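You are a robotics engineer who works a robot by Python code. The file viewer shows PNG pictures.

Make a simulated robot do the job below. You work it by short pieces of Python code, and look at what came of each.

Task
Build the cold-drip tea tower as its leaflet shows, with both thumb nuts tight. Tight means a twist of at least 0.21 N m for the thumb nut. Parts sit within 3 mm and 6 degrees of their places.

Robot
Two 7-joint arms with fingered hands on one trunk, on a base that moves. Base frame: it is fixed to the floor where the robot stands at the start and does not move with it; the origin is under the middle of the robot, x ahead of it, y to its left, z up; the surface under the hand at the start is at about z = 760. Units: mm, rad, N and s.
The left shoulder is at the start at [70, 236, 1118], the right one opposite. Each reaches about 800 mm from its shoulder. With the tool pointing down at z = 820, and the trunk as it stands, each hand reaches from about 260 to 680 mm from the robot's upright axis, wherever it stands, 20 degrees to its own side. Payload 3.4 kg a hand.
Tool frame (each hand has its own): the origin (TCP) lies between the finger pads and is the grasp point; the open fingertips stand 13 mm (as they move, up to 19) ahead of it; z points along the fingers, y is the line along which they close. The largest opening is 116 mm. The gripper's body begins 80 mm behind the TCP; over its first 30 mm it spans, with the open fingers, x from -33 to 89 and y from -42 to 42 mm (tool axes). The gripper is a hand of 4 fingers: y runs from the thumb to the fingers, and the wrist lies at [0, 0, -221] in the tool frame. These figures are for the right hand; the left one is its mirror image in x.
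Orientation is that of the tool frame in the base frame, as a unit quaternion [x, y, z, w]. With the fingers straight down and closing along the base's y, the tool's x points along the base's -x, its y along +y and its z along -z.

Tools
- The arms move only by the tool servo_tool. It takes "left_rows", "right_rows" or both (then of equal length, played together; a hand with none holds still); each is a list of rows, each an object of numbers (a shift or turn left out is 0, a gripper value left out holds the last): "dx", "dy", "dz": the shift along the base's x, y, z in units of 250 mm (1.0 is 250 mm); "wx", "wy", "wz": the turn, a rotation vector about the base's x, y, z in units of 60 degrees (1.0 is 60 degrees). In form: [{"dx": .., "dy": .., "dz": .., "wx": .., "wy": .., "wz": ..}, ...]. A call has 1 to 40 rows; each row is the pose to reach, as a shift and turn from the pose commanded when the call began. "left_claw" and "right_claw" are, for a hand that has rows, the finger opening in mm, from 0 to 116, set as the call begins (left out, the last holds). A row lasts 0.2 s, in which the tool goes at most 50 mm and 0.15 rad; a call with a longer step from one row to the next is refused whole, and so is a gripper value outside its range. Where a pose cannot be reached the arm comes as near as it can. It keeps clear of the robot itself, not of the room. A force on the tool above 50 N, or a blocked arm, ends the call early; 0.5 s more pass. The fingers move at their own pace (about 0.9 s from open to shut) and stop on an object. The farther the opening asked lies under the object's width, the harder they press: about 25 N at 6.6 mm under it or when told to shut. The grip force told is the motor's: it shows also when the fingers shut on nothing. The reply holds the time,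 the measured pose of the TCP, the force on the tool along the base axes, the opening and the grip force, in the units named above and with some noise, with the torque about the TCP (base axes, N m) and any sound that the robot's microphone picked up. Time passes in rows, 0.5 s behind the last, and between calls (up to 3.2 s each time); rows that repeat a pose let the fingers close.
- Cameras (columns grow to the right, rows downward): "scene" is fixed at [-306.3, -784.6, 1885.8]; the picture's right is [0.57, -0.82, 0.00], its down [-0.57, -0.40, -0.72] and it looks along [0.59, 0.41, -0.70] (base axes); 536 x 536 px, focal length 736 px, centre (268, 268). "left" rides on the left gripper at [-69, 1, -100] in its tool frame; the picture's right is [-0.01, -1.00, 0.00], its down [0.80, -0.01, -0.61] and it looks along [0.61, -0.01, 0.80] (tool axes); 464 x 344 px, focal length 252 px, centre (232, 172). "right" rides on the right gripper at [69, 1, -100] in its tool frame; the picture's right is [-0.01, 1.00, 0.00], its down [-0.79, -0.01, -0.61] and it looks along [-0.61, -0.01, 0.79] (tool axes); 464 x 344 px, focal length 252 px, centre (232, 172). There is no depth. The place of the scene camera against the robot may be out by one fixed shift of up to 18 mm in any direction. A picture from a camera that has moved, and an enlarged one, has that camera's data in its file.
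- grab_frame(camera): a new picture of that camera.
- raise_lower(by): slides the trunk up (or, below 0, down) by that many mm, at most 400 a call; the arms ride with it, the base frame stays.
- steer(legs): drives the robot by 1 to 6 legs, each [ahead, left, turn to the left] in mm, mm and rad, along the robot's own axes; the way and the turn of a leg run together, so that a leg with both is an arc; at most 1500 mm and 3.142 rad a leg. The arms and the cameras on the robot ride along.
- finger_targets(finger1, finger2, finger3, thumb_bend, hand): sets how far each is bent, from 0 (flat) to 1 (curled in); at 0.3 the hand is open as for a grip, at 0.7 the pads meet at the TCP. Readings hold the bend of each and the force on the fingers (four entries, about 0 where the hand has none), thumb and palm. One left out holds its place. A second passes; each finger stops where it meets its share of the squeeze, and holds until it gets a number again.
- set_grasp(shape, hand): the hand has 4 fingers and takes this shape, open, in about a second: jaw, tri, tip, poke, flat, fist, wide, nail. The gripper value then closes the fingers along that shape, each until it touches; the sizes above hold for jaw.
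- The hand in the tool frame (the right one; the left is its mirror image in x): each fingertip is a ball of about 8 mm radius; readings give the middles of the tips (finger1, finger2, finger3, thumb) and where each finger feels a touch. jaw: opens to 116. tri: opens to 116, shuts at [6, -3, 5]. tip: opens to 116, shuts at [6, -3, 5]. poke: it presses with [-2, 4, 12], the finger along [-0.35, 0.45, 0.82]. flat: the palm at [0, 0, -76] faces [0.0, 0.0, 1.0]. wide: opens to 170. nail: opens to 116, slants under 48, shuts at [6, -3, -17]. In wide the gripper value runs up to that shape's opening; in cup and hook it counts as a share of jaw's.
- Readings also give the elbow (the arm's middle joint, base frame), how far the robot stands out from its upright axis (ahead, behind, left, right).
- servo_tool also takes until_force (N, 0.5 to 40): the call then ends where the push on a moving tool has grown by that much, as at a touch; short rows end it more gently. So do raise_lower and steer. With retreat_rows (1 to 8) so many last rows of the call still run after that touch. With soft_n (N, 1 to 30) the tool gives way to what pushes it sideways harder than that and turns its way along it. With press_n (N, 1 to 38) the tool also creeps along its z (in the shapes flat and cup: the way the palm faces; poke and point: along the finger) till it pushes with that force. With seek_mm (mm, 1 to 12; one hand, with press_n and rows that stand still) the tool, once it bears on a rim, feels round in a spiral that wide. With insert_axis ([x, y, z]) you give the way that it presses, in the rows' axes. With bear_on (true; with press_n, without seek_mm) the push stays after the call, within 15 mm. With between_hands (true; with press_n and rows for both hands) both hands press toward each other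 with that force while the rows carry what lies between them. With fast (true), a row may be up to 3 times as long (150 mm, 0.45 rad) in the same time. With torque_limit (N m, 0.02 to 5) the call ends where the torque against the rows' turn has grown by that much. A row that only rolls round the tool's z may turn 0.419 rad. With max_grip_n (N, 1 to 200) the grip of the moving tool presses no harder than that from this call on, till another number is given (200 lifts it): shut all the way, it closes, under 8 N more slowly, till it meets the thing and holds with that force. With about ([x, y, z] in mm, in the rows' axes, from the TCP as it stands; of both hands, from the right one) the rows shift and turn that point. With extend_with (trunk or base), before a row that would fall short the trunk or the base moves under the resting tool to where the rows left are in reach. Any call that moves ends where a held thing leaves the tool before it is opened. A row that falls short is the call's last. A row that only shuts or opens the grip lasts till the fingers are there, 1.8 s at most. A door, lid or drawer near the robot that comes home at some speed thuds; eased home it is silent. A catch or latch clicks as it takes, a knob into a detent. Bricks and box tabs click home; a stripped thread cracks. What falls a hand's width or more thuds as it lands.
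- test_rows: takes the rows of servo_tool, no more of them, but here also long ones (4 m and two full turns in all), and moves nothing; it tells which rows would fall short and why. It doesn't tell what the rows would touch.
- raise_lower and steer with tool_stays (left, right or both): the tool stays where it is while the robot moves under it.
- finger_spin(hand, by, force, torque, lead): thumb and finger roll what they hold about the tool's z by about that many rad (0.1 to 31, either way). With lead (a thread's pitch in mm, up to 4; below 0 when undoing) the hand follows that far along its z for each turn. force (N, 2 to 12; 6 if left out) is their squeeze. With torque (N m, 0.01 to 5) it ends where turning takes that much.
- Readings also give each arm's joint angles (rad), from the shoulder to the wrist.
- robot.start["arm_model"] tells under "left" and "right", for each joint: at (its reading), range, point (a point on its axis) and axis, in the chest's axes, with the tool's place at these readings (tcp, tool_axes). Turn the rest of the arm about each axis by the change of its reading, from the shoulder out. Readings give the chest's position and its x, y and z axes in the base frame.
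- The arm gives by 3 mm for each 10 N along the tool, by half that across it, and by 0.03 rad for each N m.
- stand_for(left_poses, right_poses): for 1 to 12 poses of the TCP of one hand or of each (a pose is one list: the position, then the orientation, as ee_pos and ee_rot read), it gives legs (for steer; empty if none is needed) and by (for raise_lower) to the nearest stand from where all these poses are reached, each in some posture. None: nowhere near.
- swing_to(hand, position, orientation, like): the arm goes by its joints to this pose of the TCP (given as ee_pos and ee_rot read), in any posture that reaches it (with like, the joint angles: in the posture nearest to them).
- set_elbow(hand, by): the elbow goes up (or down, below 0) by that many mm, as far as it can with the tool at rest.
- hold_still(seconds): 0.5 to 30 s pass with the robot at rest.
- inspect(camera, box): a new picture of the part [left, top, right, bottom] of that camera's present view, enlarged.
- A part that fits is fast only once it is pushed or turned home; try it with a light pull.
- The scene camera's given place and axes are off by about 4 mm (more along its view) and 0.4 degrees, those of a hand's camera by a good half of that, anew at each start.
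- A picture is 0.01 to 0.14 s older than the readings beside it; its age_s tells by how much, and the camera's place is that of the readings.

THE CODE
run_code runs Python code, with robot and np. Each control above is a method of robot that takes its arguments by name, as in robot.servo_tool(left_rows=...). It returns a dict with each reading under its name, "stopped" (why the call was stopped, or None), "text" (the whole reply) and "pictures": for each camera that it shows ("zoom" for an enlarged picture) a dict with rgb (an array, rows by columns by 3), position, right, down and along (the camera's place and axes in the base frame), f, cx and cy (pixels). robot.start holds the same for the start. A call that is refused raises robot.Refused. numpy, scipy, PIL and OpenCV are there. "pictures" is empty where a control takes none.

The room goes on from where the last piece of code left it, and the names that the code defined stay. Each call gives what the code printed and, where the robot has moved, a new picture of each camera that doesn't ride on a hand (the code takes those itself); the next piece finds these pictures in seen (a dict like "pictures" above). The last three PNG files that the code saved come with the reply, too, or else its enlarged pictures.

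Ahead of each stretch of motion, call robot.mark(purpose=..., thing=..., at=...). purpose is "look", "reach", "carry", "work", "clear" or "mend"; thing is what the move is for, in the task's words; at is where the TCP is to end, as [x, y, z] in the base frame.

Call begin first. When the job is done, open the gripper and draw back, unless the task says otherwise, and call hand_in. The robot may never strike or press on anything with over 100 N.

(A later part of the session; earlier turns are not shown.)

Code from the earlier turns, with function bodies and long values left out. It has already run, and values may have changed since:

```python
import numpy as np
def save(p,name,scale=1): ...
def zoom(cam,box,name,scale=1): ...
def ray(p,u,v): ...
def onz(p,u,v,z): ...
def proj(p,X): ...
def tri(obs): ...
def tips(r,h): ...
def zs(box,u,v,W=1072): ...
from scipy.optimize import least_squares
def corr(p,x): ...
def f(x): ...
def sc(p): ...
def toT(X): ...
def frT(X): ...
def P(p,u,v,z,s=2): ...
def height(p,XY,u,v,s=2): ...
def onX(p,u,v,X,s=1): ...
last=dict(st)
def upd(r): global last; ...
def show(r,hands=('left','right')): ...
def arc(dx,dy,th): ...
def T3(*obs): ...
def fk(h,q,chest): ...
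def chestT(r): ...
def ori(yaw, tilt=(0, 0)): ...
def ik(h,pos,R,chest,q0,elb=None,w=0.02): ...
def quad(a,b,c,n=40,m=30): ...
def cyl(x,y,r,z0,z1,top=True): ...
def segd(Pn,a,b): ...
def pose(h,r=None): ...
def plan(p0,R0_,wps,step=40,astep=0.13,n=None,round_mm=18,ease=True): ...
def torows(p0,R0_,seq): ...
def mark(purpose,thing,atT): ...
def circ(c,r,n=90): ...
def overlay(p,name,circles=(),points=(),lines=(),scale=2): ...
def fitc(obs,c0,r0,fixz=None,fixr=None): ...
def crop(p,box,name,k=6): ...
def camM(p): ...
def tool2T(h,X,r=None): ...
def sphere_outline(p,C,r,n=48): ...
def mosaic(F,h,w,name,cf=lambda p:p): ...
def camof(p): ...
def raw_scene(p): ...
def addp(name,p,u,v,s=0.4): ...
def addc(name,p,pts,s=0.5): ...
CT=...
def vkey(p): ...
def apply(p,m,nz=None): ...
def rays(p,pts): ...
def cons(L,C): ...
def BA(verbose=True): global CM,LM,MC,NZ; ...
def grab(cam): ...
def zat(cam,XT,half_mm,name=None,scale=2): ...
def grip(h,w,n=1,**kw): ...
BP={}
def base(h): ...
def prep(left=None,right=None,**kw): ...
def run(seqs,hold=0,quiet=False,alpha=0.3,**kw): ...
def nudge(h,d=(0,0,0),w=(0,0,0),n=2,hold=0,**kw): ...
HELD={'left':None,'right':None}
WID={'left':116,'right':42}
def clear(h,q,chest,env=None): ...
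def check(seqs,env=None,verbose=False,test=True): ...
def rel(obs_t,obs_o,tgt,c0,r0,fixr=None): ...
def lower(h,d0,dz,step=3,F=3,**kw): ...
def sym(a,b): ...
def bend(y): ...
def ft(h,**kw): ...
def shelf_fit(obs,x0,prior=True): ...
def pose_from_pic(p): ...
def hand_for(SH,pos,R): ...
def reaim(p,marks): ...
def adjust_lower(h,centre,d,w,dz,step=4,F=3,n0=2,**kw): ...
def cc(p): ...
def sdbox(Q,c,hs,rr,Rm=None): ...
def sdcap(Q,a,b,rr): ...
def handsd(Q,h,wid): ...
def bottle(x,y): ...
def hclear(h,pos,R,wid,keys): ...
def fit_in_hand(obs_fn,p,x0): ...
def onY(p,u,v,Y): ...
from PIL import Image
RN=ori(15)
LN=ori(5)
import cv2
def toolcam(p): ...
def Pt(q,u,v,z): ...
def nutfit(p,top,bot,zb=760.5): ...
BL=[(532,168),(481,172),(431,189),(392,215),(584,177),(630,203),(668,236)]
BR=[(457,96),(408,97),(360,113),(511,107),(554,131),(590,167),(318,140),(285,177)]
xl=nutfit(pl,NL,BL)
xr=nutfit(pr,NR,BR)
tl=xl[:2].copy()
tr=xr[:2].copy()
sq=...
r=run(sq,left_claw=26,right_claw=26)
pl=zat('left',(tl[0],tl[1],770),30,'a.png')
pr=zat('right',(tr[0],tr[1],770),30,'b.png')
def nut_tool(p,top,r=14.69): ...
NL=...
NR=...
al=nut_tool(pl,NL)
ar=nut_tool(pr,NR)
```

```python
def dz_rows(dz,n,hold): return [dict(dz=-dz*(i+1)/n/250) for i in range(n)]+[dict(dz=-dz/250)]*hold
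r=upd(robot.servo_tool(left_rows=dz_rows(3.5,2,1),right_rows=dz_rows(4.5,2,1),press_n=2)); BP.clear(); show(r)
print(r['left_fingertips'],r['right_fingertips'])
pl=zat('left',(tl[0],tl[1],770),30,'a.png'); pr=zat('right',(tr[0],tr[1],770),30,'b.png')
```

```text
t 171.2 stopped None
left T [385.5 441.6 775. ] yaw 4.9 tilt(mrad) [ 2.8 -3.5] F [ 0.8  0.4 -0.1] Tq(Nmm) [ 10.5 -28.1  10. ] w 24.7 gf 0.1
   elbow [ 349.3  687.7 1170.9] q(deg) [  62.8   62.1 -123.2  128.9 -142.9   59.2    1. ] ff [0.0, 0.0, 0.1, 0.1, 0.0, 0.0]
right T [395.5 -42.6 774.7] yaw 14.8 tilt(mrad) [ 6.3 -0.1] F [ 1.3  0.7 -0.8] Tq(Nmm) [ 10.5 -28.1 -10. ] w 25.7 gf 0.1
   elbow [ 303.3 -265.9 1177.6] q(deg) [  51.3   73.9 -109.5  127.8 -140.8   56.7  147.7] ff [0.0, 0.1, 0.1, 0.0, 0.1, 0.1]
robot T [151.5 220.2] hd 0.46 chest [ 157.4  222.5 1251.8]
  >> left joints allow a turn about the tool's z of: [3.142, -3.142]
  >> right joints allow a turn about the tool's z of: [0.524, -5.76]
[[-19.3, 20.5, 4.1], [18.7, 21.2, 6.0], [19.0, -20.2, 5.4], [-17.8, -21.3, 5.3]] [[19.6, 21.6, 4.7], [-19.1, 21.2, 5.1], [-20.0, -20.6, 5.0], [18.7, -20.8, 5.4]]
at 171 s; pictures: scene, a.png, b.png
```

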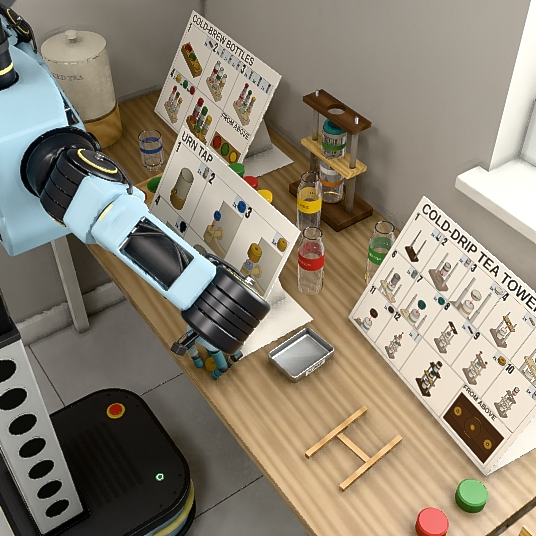

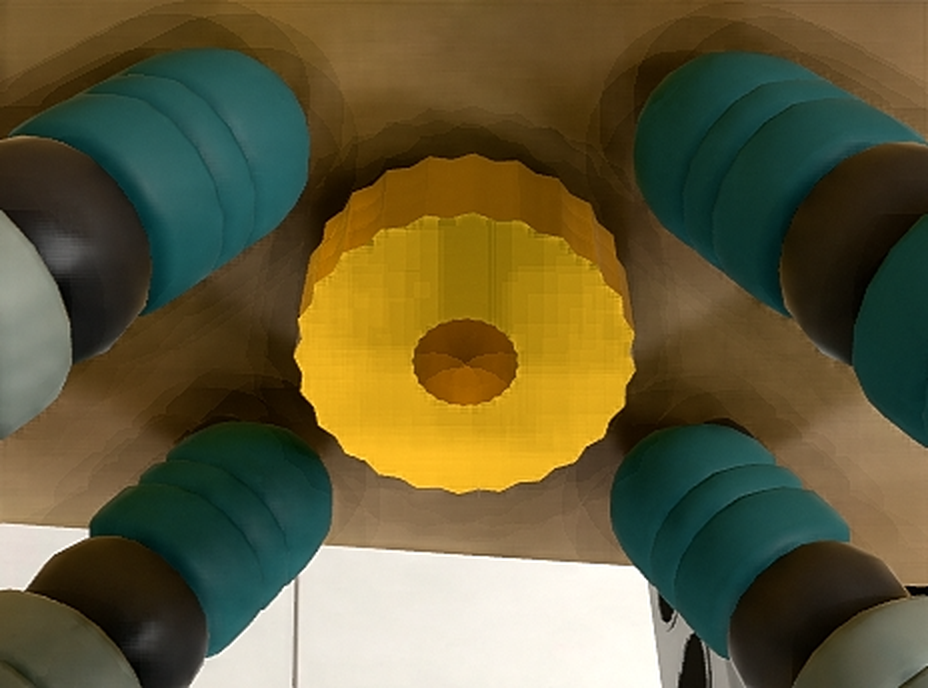

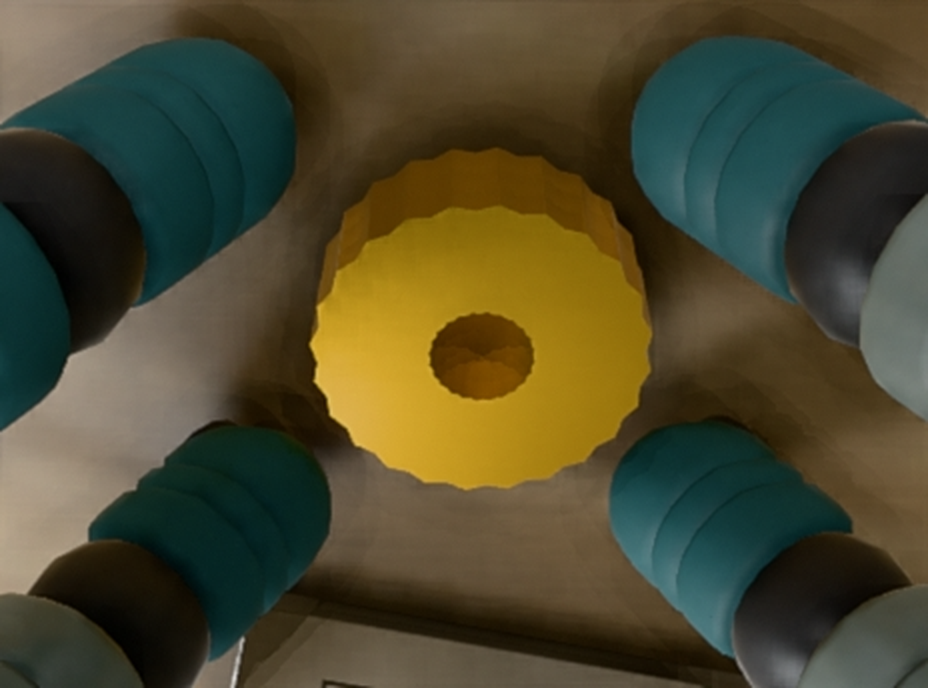

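```python
from scipy.spatial import ConvexHull
def nutmask(p):
    a=p['rgb'].astype(float); m=((a[...,2]<0.30*a[...,0])&(a[...,0]>70)&(a[...,0]>a[...,1])).astype(np.uint8)
    m=cv2.morphologyEx(m,cv2.MORPH_OPEN,np.ones((3,3),np.uint8)); n,lab,st,ce=cv2.connectedComponentsWithStats(m)
    k=1+np.argmax(st[1:,4]); return (lab==k).astype(np.uint8)
NL=[(472,212),(520,218),(562,236),(598,262),(622,297),(634,334),(635,371),(621,406),(601,438),(572,464),(537,481),(499,491),(458,494),(418,488),(379,475),(344,456),(318,428),(300,394),(294,355),(301,316),(319,280),(346,249),(383,228),(426,214)]
NR=[(500,205),(547,214),(589,235),(623,265),(645,300),(654,338),(650,375),(636,409),(613,440),(582,464),(545,482),(505,489),(465,489),(424,483),(386,468),(353,447),(328,418),(313,383),(309,345),(317,305),(335,270),(366,240),(405,218),(452,207)]
al=nut_tool(pl,NL); ar=nut_tool(pr,NR)
Image.fromarray(np.hstack([nutmask(pl),nutmask(pr)])*255).save('c.png')
```

```text
left nut top in tool [0.29, 0.45, 2.7] rms 0.13
right nut top in tool [0.19, 0.97, 2.25] rms 0.09
at 171 s; pictures: c.png
```

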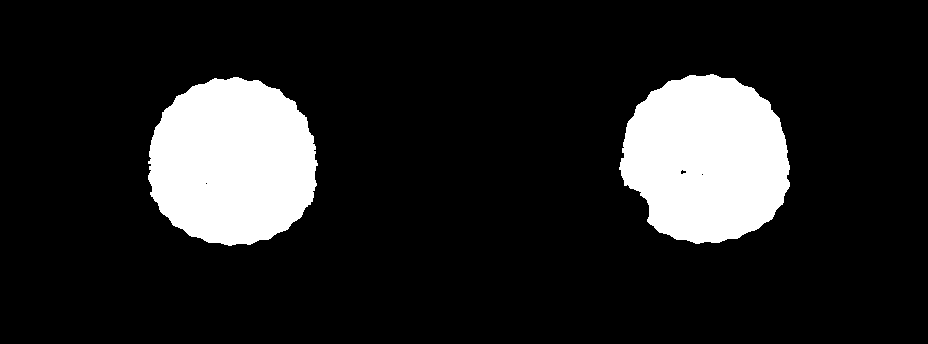

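```python
r=upd(robot.servo_tool(left_rows=[{}]*3,right_rows=[{}]*3,press_n=2)); BP.clear(); show(r)
print(r['left_fingertips'],r['right_fingertips'])
```

```text
t 172.4 stopped None
left T [384.9 440.9 772.9] yaw 4.9 tilt(mrad) [ 3.3 -5.4] F [ 0.6 -0.7  3.1] Tq(Nmm) [  3.7  76.1 -30. ] w 27.7 gf 0.1
   elbow [ 349.3  687.7 1170.9] q(deg) [  62.6   62.1 -123.2  128.8 -143.    59.1    1. ] ff [0.0, 1.3, 2.1, 0.0, 0.0, 0.0]
right T [397.1 -44.2 774.1] yaw 14.8 tilt(mrad) [ 6.3 -0.1] F [0.8 0.7 0.2] Tq(Nmm) [-2.2 63.2  0. ] w 25.7 gf 0.0
   elbow [ 302.3 -268.  1178.8] q(deg) [  51.2   73.6 -109.5  127.6 -140.8   56.7  147.8] ff [0.9, 0.0, 0.1, 0.0, 0.7, 0.1]
robot T [151.5 220.2] hd 0.46 chest [ 157.2  222.3 1251.8]
  >> left joints allow a turn about the tool's z of: [3.142, -3.142]
  >> right joints allow a turn about the tool's z of: [0.524, -5.76]
[[-19.3, 20.5, 4.1], [18.7, 21.2, 6.0], [19.0, -20.2, 5.4], [-17.8, -22.3, 4.0]] [[19.6, 21.6, 4.7], [-19.1, 21.2, 5.1], [-20.0, -20.6, 5.0], [18.7, -20.8, 5.4]]
at 172 s; pictures: scene
```

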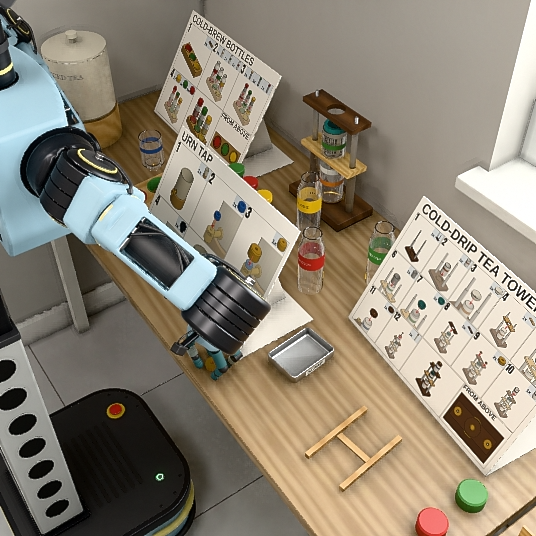

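```python
r=upd(robot.servo_tool(left_rows=[{}],right_rows=[{}],left_claw=0,right_claw=0,max_grip_n=7)); BP.clear(); show(r)
print(r['left_fingertips'],r['right_fingertips'])
pl=zat('left',(tl[0],tl[1],770),30,'a.png'); pr=zat('right',(tr[0],tr[1],770),30,'b.png')
```

```text
t 174.1 stopped None
left T [384.8 441.3 773. ] yaw 4.9 tilt(mrad) [ 2.8 -3.5] F [-0.8 -0.4  0.8] Tq(Nmm) [31.6  1.1 20. ] w 0.7 gf 7.2
   elbow [ 346.9  690.7 1168. ] q(deg) [  62.6   62.  -123.2  128.6 -143.1   59.     1.1] ff [0.1, 0.0, 0.1, 0.1, 5.1, 0.0]
right T [397.3 -44.2 773.8] yaw 14.8 tilt(mrad) [5.7 1.8] F [-0.5 -0.3  0.9] Tq(Nmm) [9.4 3.5 0. ] w 0.1 gf 7.1
   elbow [ 300.4 -268.5 1179. ] q(deg) [  51.2   73.7 -109.4  127.6 -140.7   56.6  147.7] ff [7.4, 0.0, 7.1, 0.0, 0.0, 0.0]
robot T [151.5 220.2] hd 0.46 chest [ 157.4  222.6 1251.6]
  >> left joints allow a turn about the tool's z of: [3.142, -3.142]
  >> right joints allow a turn about the tool's z of: [0.524, -5.76]
[[-19.0, 6.6, 3.1], [18.7, 5.6, 2.5], [19.2, -6.1, 3.7], [-18.7, -4.7, 3.1]] [[18.8, 6.5, 4.6], [-19.0, 5.5, 4.0], [-19.1, -6.3, 4.5], [18.4, -5.8, 4.0]]
at 174 s; pictures: scene, a.png, b.png
```

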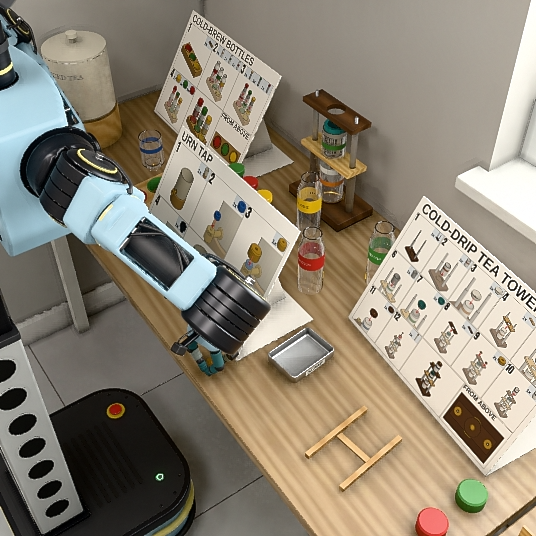

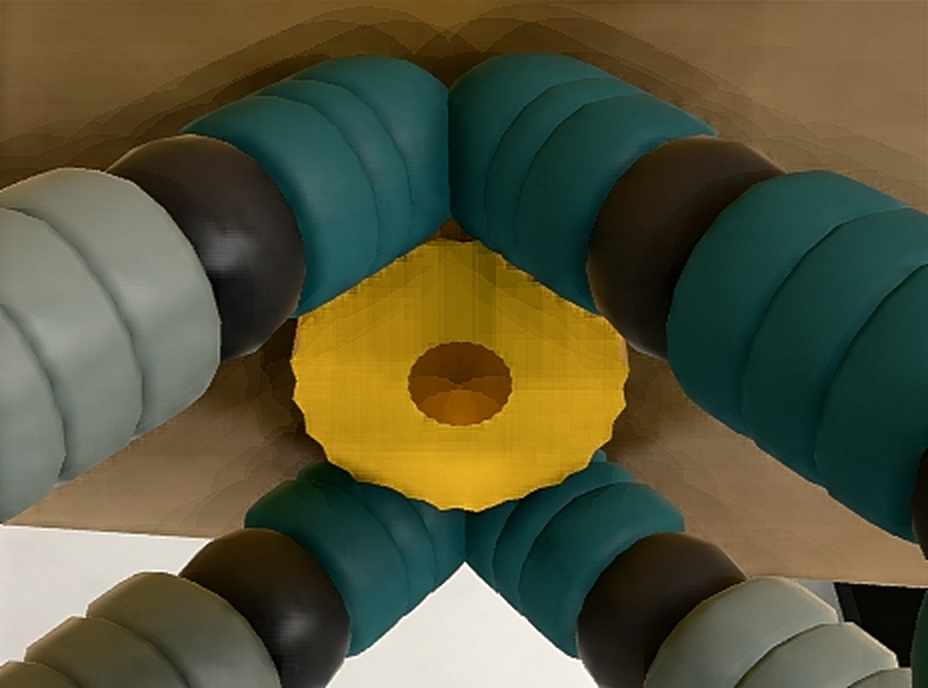

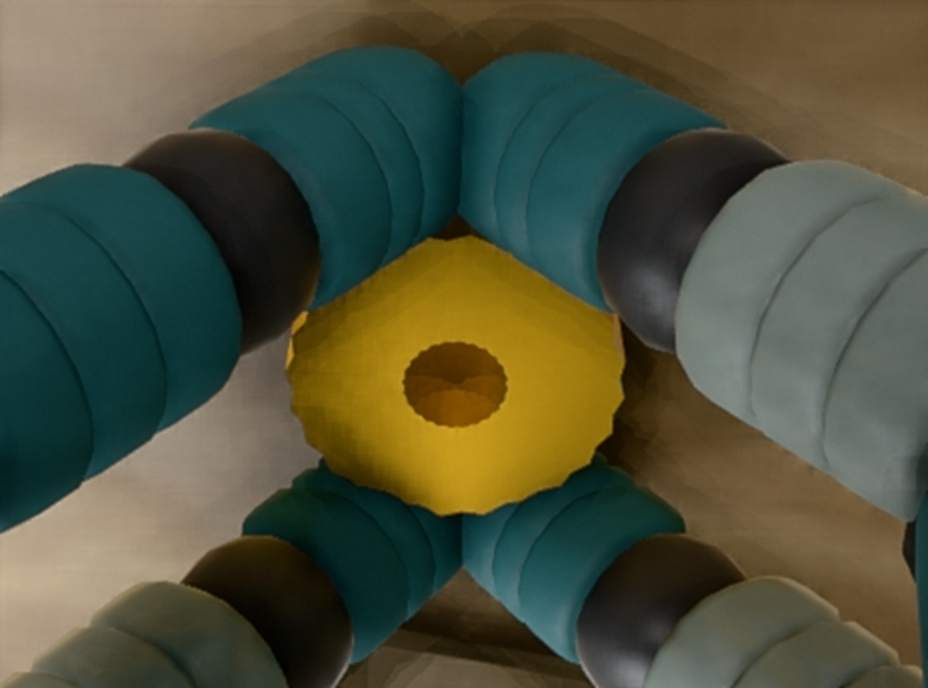

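```python
def nut_tool5(p,top,hole=None,r=14.69,rh=4.55,verbose=True):
    q=toolcam(p)
    def hit(u,v,c,n):
        o,d=ray(q,u/2,v/2); return o+d*((c-o)@n)/(d@n)
    def f(x):
        c=x[:3]; n=np.array([x[3],x[4],1.]); n/=np.linalg.norm(n)
        e=[np.linalg.norm(hit(u,v,c,n)-c)-r for u,v in top]
        if hole: e+=[np.linalg.norm(hit(u,v,c,n)-c)-x[5] for u,v in hole]
        return e+[(x[5]-rh)*0.01]
    s=least_squares(f,[0,0,3,0,0,rh]); 
    if verbose: print(p['cam'],'top',np.round(s.x[:3],2).tolist(),'tilt deg',np.round(np.degrees(s.x[3:5]),1).tolist(),'rh %.2f rms %.2f'%(s.x[5],np.sqrt(np.mean(s.fun**2))))
    return s.x
nut_tool5(pl,[(291,366),(293,404),(307,438),(330,467),(361,488),(396,504),(435,510),(474,510),(512,503),(549,488),(580,466),(605,440),(621,409),(628,372),(625,335),(440,237),(487,242)],[(408,383),(512,384),(460,341),(460,426)])
nut_tool5(pr,[(286,371),(291,408),(305,444),(331,472),(364,493),(400,508),(440,514),(479,514),(517,505),(553,489),(584,466),(608,438),(621,404),(625,367),(620,330),(430,238),(475,236)],[(403,383),(508,384),(455,341),(455,427)])
print(last['text'])
ps=zat('scene',(396.7,-42,770),35,'a.png')
```

```text
left top [2.11, 0.3, 1.58] tilt deg [-0.6, 3.7] rh 4.56 rms 0.09
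right top [-1.31, -0.14, 1.55] tilt deg [0.8, -1.2] rh 4.54 rms 0.07
time: 174.1
left_ee_pos: [514.5, 279.5, 773.0]
left_ee_rot: [0.135, 0.991, -0.002, 0.001]
left_wrist_force: [-0.9, -0.1, 0.8]
left_mean force: [-0.12, -1.15, 3.49]
left_torque: [0.03, -0.01, 0.02]
left_grip_width: 0.7
left_gripper_force: 7.2
left_shape: tip
left_bend: [0.71, 0.71, 0.71, 0.72]
left_finger forces: [0.1, 0.0, 0.1, 0.1, 5.1, 0.0]
left_fingertips: [[-19.0, 6.6, 3.1], [18.7, 5.6, 2.5], [19.2, -6.1, 3.7], [-18.7, -4.7, 3.1]]
left_touch: [-, -, -, [-16.0, -0.7, 3.2]]
left_joint angles: [1.093, 1.082, -2.15, 2.244, -2.498, 1.03, 0.019]
left_elbow: [565.9, 526.5, 1168.0]
right_ee_pos: [357.0, -179.9, 773.8]
right_ee_rot: [0.049, 0.999, 0.0, 0.003]
right_wrist_force: [-0.6, -0.1, 0.9]
right_mean force: [0.06, 0.36, 2.31]
right_torque: [0.01, 0.0, 0.0]
right_grip_width: 0.1
right_gripper_force: 7.1
right_shape: tip
right_bend: [0.71, 0.71, 0.71, 0.71]
right_finger forces: [7.4, 0.0, 7.1, 0.0, 0.0, 0.0]
right_fingertips: [[18.8, 6.5, 4.6], [-19.0, 5.5, 4.0], [-19.1, -6.3, 4.5], [18.4, -5.8, 4.0]]
right_touch: [[15.6, 3.6, 4.1], -, [-15.9, -2.0, 5.5], -]
right_joint angles: [0.894, 1.286, -1.909, 2.227, -2.456, 0.988, 2.578]
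right_elbow: [188.0, -356.4, 1179.0]
left joints allow a turn about the tool's z of: [3.142, -3.142]
right joints allow a turn about the tool's z of: [0.524, -5.76]
trunk travel left (down, up): [-758.0, 182.0]
robot x, y, heading: [218.8, 153.6, -0.348]
stands out: [326.0, 263.0, 537.0, 559.0]
chest position: [225.1, 153.8, 1251.6]
chest axes: [[0.9389, -0.3443, -0.0015], [0.3443, 0.9389, 0.0001], [0.0013, -0.0006, 1.0]]
at 174 s; pictures: a.png
```

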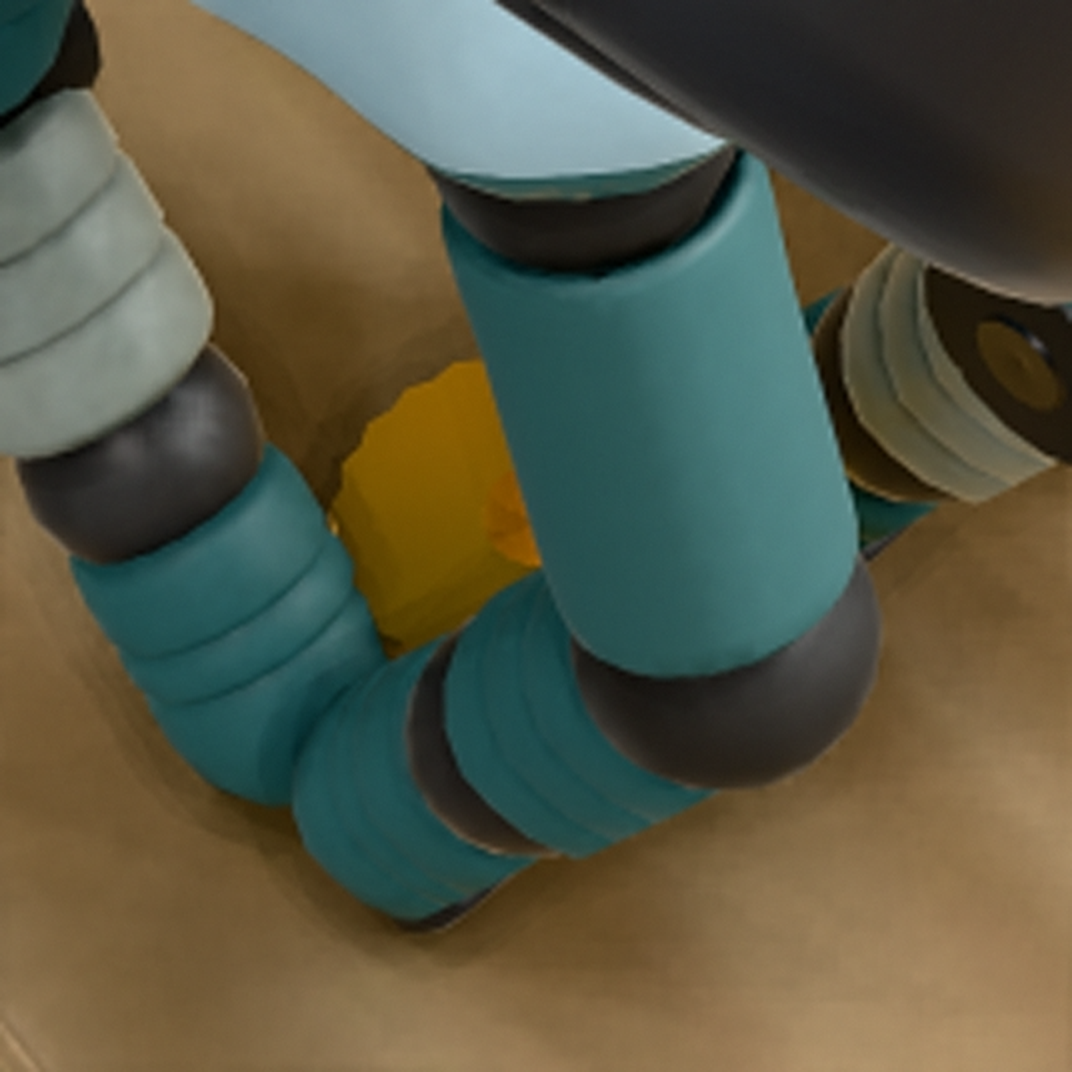

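```python
from PIL import ImageDraw
def ovl_tool(p,name,circles=(),balls=()):
    q=toolcam(p); im=Image.fromarray(p['rgb']).resize((928,688),Image.BICUBIC); d=ImageDraw.Draw(im)
    for c,r_,col in circles:
        a=np.linspace(0,2*np.pi,73); X=np.c_[c[0]+r_*np.cos(a),c[1]+r_*np.sin(a),np.full(73,c[2])]; uv=proj(q,X)*2; d.line([tuple(x) for x in uv],fill=col)
    for c,r_ in balls:
        c=np.array(c,float); v=c-q['position']; v/=np.linalg.norm(v); e1=np.cross(v,[0,1,0]); e1/=np.linalg.norm(e1); e2=np.cross(v,e1)
        a=np.linspace(0,2*np.pi,73)[:,None]; uv=proj(q,c+r_*(np.cos(a)*e1+np.sin(a)*e2))*2; d.line([tuple(x) for x in uv],fill='red')
    im.save(name)
pr=zat('right',(tr[0],tr[1],770),36); pl=zat('left',(tl[0],tl[1],770),36)
ovl_tool(pr,'a.png',[((-1.31,-0.14,1.55),14.69,'white')],[(c,8) for c in last['right_fingertips']])
ovl_tool(pl,'b.png',[((2.11,0.3,1.58),14.69,'white')],[(c,8) for c in last['left_fingertips']])
```

```text
at 174 s; pictures: a.png, b.png
```

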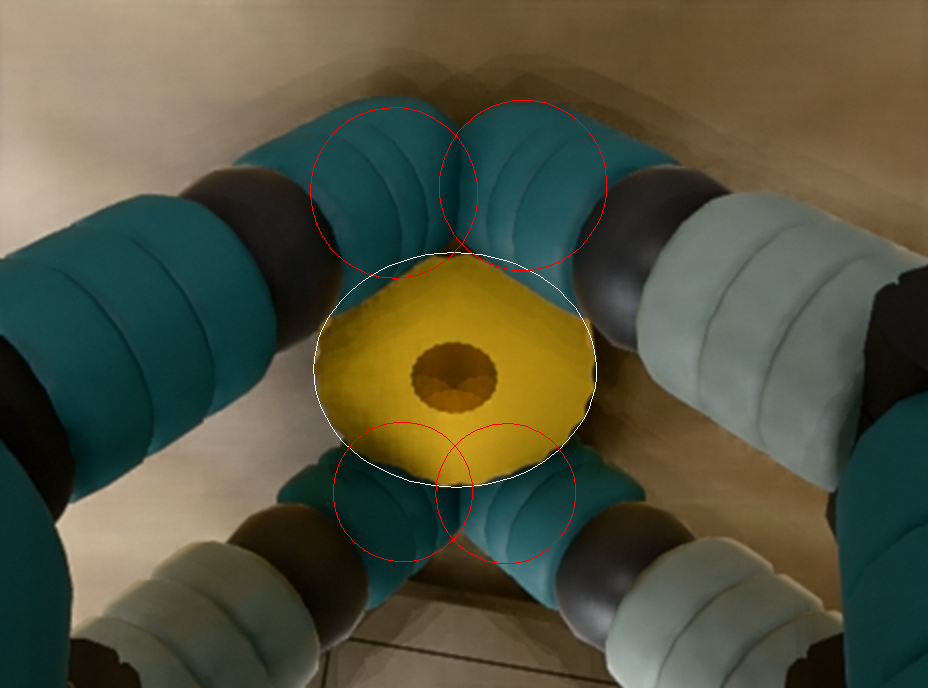

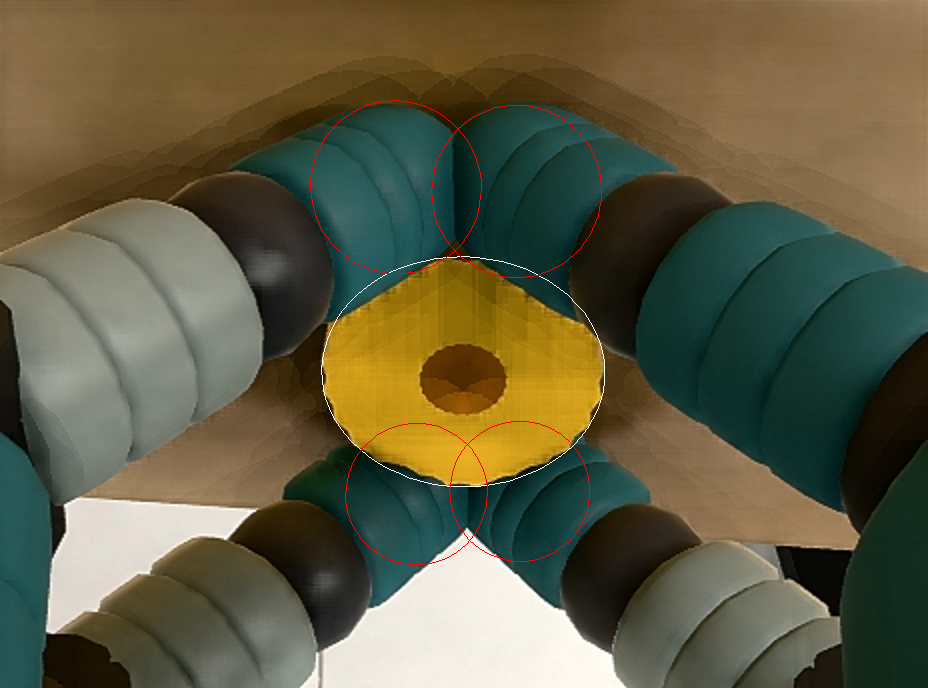

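```python
mark('carry','thumb nuts',(893.6,152.9,1060))
rows=[{}]+[dict(dz=z/250) for z in (3,9,17,24,28)]
r=upd(robot.servo_tool(left_rows=rows,right_rows=rows,left_claw=0,right_claw=0,max_grip_n=14)); BP.clear(); show(r)
print(r['left_fingertips'],r['right_fingertips'],r.get('left_touch'),r.get('right_touch'))
pl=zat('left',tool2T('left',(0,0,3)),30,'a.png'); pr=zat('right',tool2T('right',(0,0,3)),30,'b.png')
```

```text
t 175.8 stopped None
left T [384.3 440.6 800.2] yaw 4.9 tilt(mrad) [ 4.8 -3. ] F [-0.2  0.7 -0.4] Tq(Nmm) [ 42.1 -27.  -10. ] w 0.6 gf 13.8
   elbow [ 342.4  695.1 1181.2] q(deg) [  65.1   65.3 -122.2  133.9 -140.8   62.4   -0.4] ff [0.1, 0.1, 0.0, 0.0, 0.0, 0.0]
right T [395.1 -43.9 800.5] yaw 14.7 tilt(mrad) [ 8.8 -1.4] F [ 0.1 -0.4 -0.8] Tq(Nmm) [ 56.2  20.9 -20. ] w 0.1 gf 13.8
   elbow [ 289.6 -273.8 1193.5] q(deg) [  52.9   77.6 -107.8  132.8 -138.5   59.6  146.1] ff [0.0, 0.0, 0.0, 0.1, 0.1, 0.0]
robot T [151.5 220.2] hd 0.46 chest [ 157.2  222.5 1251.8]
  >> left joints allow a turn about the tool's z of: [3.142, -3.142]
  >> right joints allow a turn about the tool's z of: [0.524, -5.585]
[[-18.6, 5.9, 3.4], [19.8, 5.1, 2.6], [19.1, -4.4, 2.8], [-18.9, -4.0, 3.1]] [[19.5, 3.4, 3.6], [-18.8, 5.2, 3.7], [-18.7, -6.3, 4.4], [20.3, -2.1, 2.7]] None None
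at 176 s; pictures: scene, a.png, b.png
```

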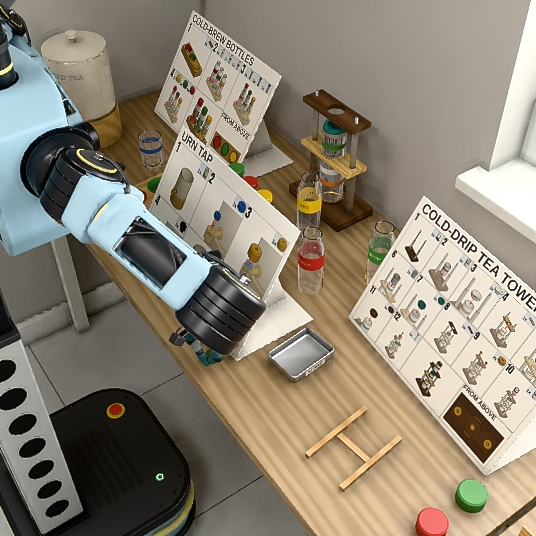

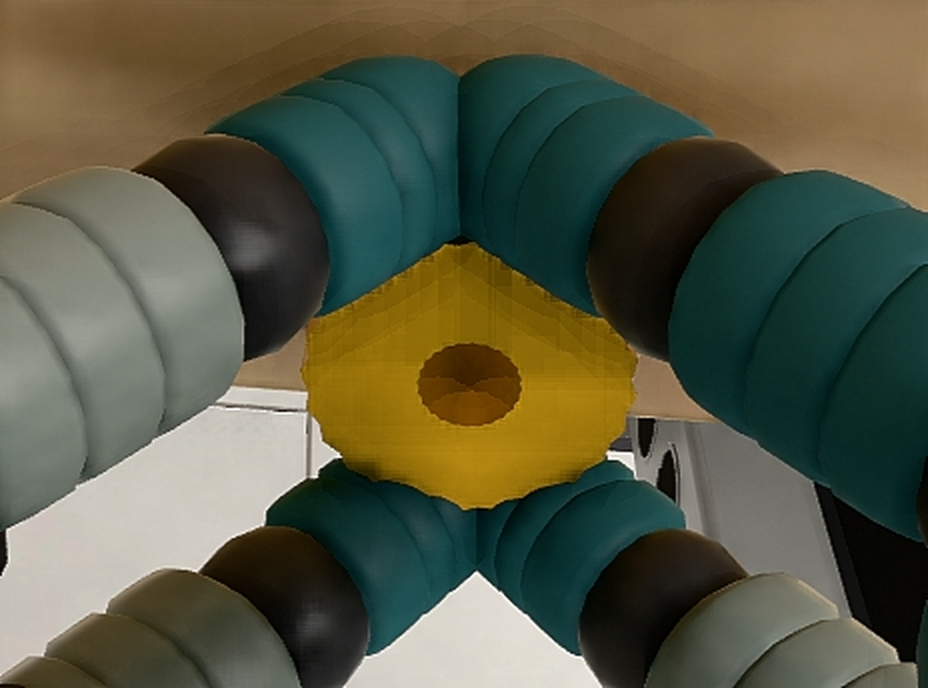

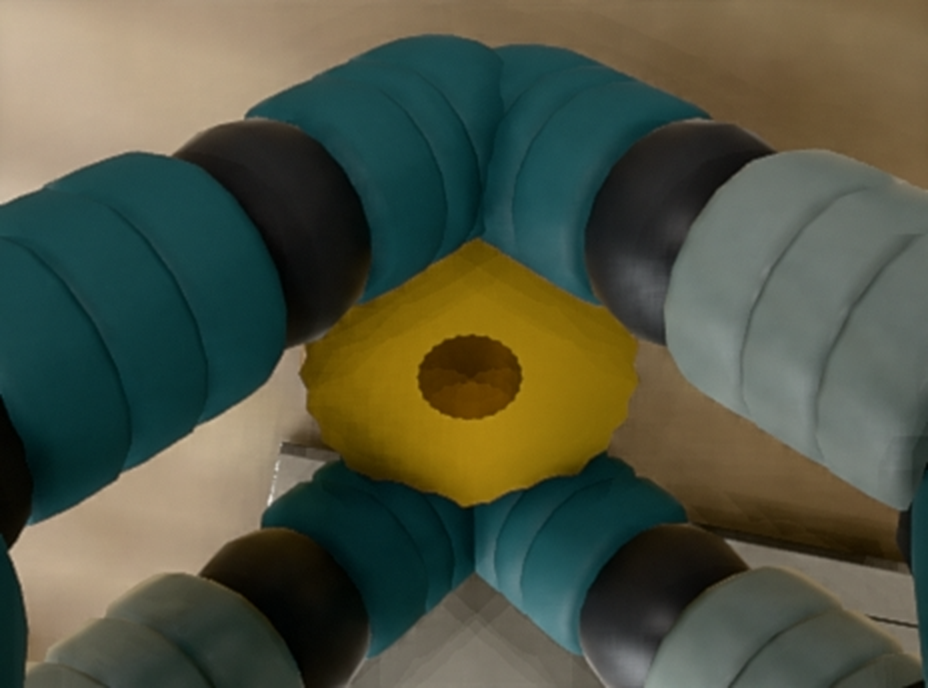

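```python
nut_tool5(pl,[(302,367),(306,405),(322,441),(637,372),(632,410),(617,443),(590,470),(485,509),(470,242)],[(417,384),(521,385),(470,342),(470,426)])
nut_tool5(pr,[(299,376),(308,411),(324,446),(639,375),(629,410),(611,442),(636,339),(469,507)],[(418,376),(523,377),(470,334),(470,419)])
l=grab('left'); r_=grab('right')
Image.fromarray(np.hstack([l['rgb'],r_['rgb']])).resize((464*2*2//1,344*2),Image.BICUBIC).save('b.png')
```

```text
left top [2.66, 0.49, 1.76] tilt deg [-1.2, -0.0] rh 4.59 rms 0.06
right top [-1.68, -0.42, 1.52] tilt deg [0.6, -2.9] rh 4.52 rms 0.07
at 176 s; pictures: b.png
```

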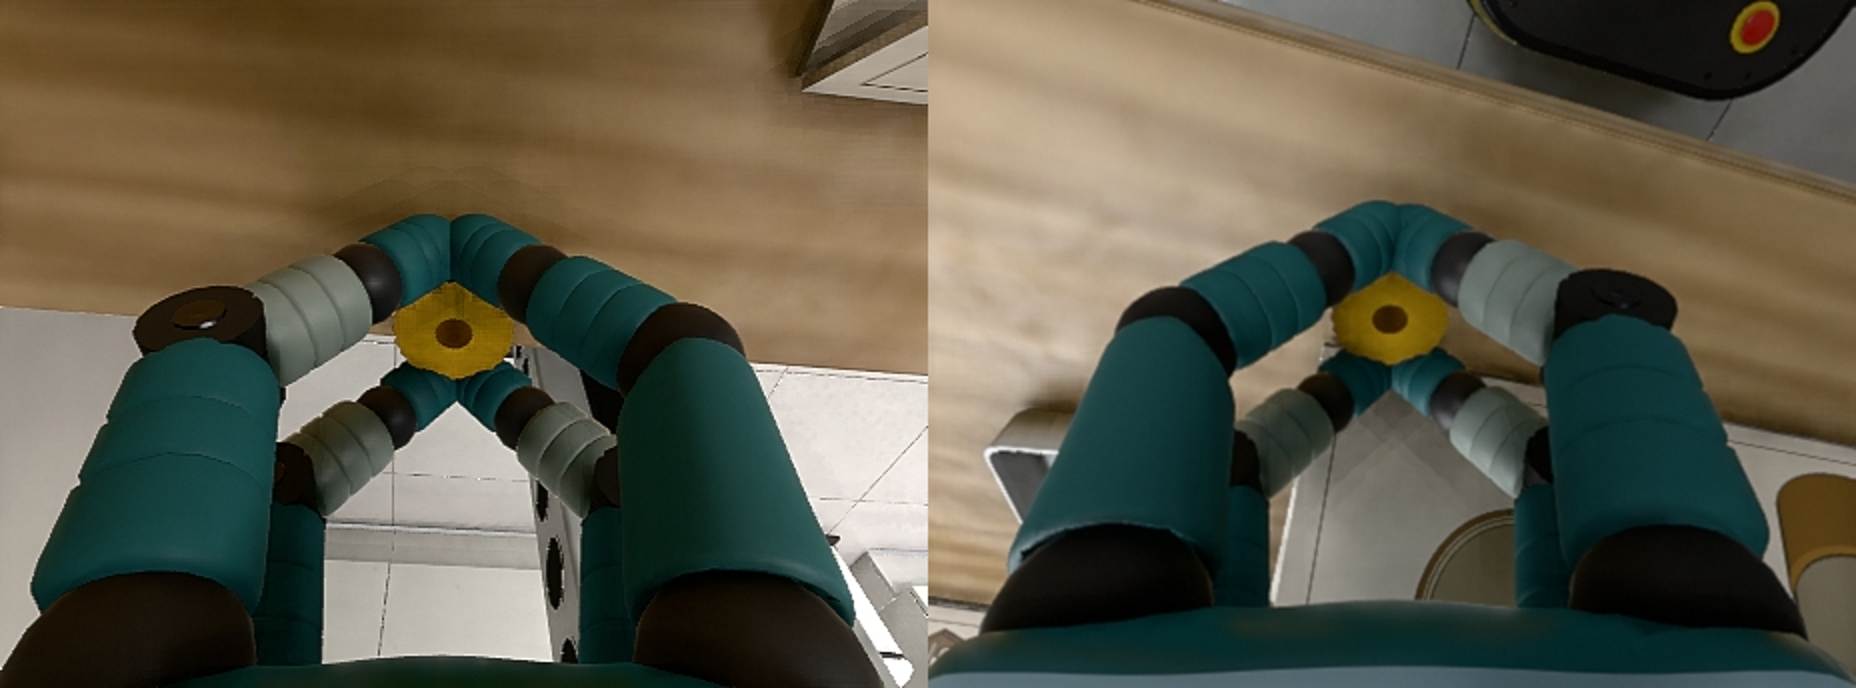

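```python
z=robot.inspect(camera='scene',box=[455,345,525,415])['pictures']['zoom']; Image.fromarray(z['rgb']).resize((900,900),Image.BICUBIC).save('a.png')
ps=zat('scene',tool2T('right',(0,0,5)),40,'b.png')
BP.clear(); WID['left']=WID['right']=4
HELD['left']=HELD['right']=[((0,0,0),(0,0,1),14)]
sq=prep(right=[((415,-75,860),ori(20)),((440,-120,930),ori(30)),((485,-130,1045),ori(55)),((590,0,1110),ori(95)),((693.6,152.9,1125),ori(135))],
        left=[((410,455,850),ori(12)),((455,490,925),ori(35)),((505,485,1060),ori(85)),((580,420,1115),ori(122))],step=38,round_mm=25)
check(sq,verbose=False)
```

```text
left 21 rows; min clear [((29, 'f-191', 'rack'), 0, np.float64(0.0)), ((33, 'f-191', 'rack'), 1, np.float64(0.0)), ((50, 'f-19-1', 'rack'), 2, np.float64(0.0))] max err 0.0 end q [103.  54. -90. 113. -78.  97.  91.] elbow [ 403.  664. 1295.]
right 21 rows; min clear [((31, 'f-19-1', 'urnleaf'), 0, np.float64(0.0)), ((39, 'f-19-1', 'urnleaf'), 1, np.float64(0.0)), ((50, 'f-19-1', 'urnleaf'), 2, np.float64(0.0))] max err 0.0 end q [ 94.  17. -79.  70. -90. 103.   8.] elbow [ 495.  -67. 1277.]
test: ['every row is in reach']
at 176 s; pictures: scene, a.png, b.png
```

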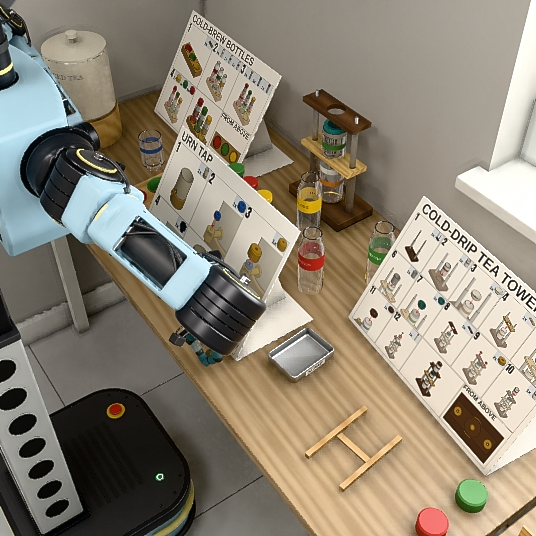

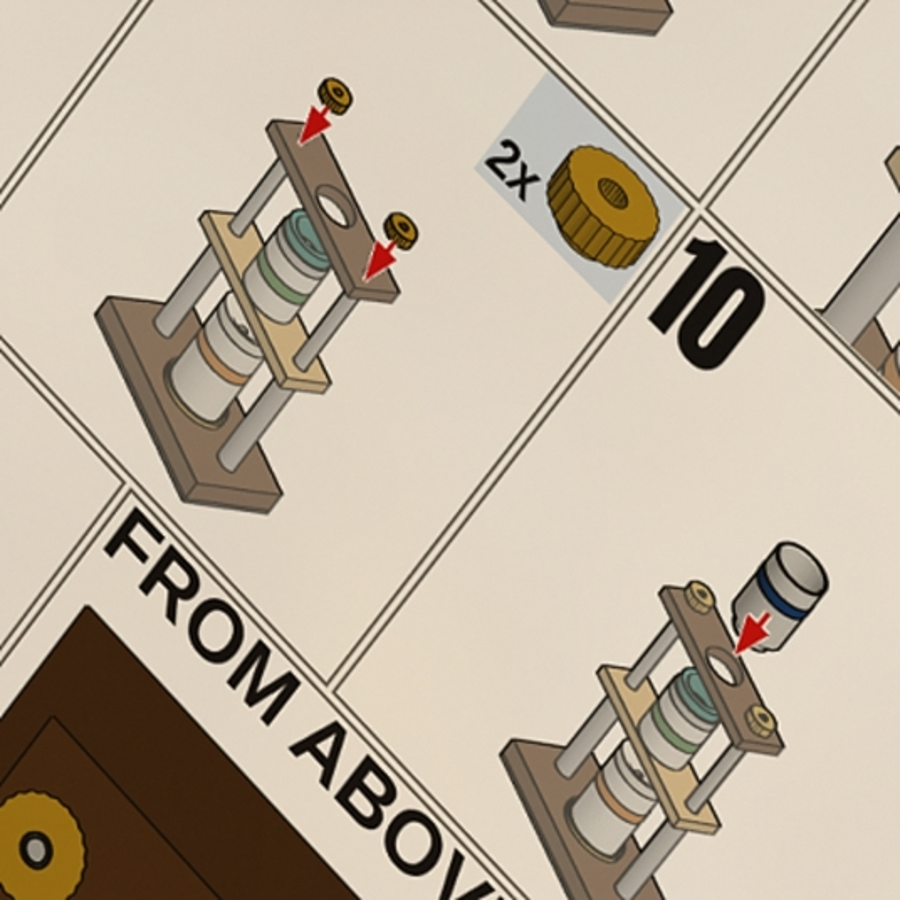

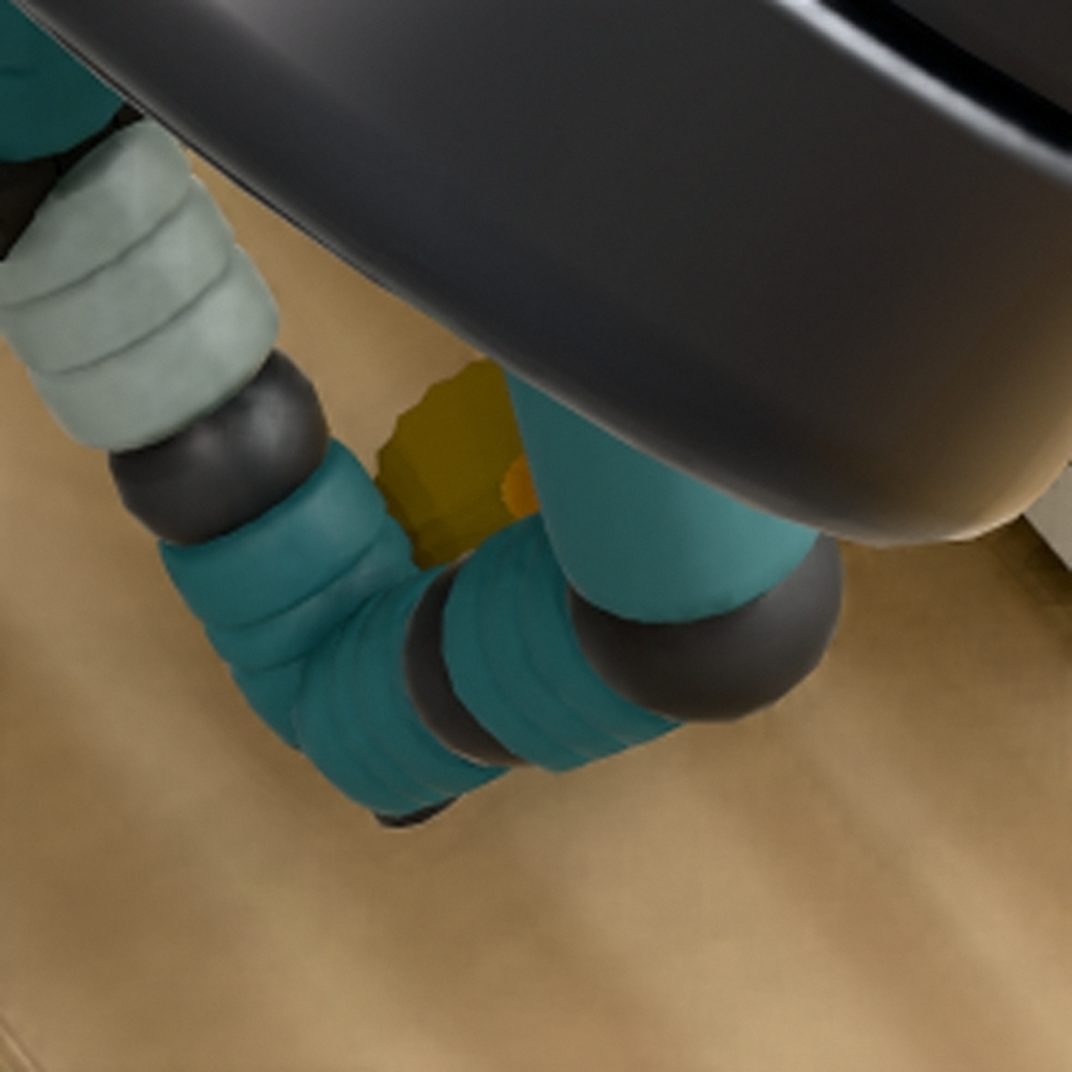

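```python
mark('carry','thumb nuts',(893.6,152.9,1055))
r=run(sq)
print(r['left_fingertips'],r['right_fingertips'])
pl=zat('left',tool2T('left',(0,0,3)),30); pr=zat('right',tool2T('right',(0,0,3)),30)
def two(p,q,name): Image.fromarray(np.hstack([p['rgb'],q['rgb']])).resize((464*4,344*2),Image.BICUBIC).save(name)
two(pl,pr,'a.png')
ok=nutmask(pl).sum()>8000 and nutmask(pr).sum()>8000; print(nutmask(pl).sum(),nutmask(pr).sum())
if ok and not r['stopped']:
    r=upd(robot.steer(legs=[[200,-1.6,0]])); BP.clear(); show(r)
    two(grab('left'),grab('right'),'b.png')
```

```text
t 181.4 stopped None
left T [ 579.7  419.8 1115.9] yaw 122.0 tilt(mrad) [ 3.8 -1.3] F [ 0.   0.  -0.7] Tq(Nmm) [ -9.4  -3.5 -30. ] w 0.0 gf 13.8
   elbow [ 402.7  665.7 1293.6] q(deg) [102.9  54.5 -89.2 114.2 -78.8  97.   92.1] ff [0.0, 0.1, 0.0, 0.0, 0.1, 0.1]
right T [ 694.2  151.9 1125.2] yaw 135.1 tilt(mrad) [ 1.5 -2.4] F [-0.6 -0.2 -1. ] Tq(Nmm) [  4.8  44.5 -50. ] w 0.1 gf 14.3
   elbow [ 494.1  -70.9 1285.9] q(deg) [ 95.6  18.4 -80.9  71.9 -88.6 101.8   9.1] ff [0.0, 0.1, 0.0, 0.0, 0.1, 0.0]
robot T [151.5 220.2] hd 0.46 chest [ 158.8  224.  1254.8]
  >> left joints allow a turn about the tool's z of: [4.538, -1.396]
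  >> right joints allow a turn about the tool's z of: [2.793, -3.142]
[[-18.6, 4.9, 2.8], [19.3, 1.9, 0.4], [19.1, -6.4, 4.2], [-19.1, -2.2, 2.6]] [[18.8, 6.4, 4.5], [-18.9, 2.0, 2.5], [-19.4, -5.5, 3.8], [19.6, -0.6, 1.1]]
10288 11058
t 183.7 stopped None
left T [ 778.8  418.6 1114.2] yaw 122.0 tilt(mrad) [ 1.9 -0.6] F [-0.7 -0.2  0.6] Tq(Nmm) [ -2.4 -22.2 -20. ] w 0.0 gf 13.9
   elbow [ 600.6  666.3 1293.8] q(deg) [102.8  54.5 -89.2 114.1 -78.8  97.   92. ] ff [0.0, 0.0, 0.0, 0.1, 0.0, 0.0]
right T [ 892.8  153.  1124.6] yaw 135.0 tilt(mrad) [-0.4 -2. ] F [-0.8 -1.2 -1.2] Tq(Nmm) [-10.5  28.1   0. ] w 0.1 gf 14.1
   elbow [ 691.   -70.8 1286.5] q(deg) [ 95.6  18.4 -80.9  71.7 -88.6 101.8   9. ] ff [0.1, 0.1, 0.0, 0.1, 0.0, 0.1]
robot T [356.2 221.5] hd 0.06 chest [ 357.9  223.5 1254.5]
at 184 s; pictures: scene, a.png, b.png
```

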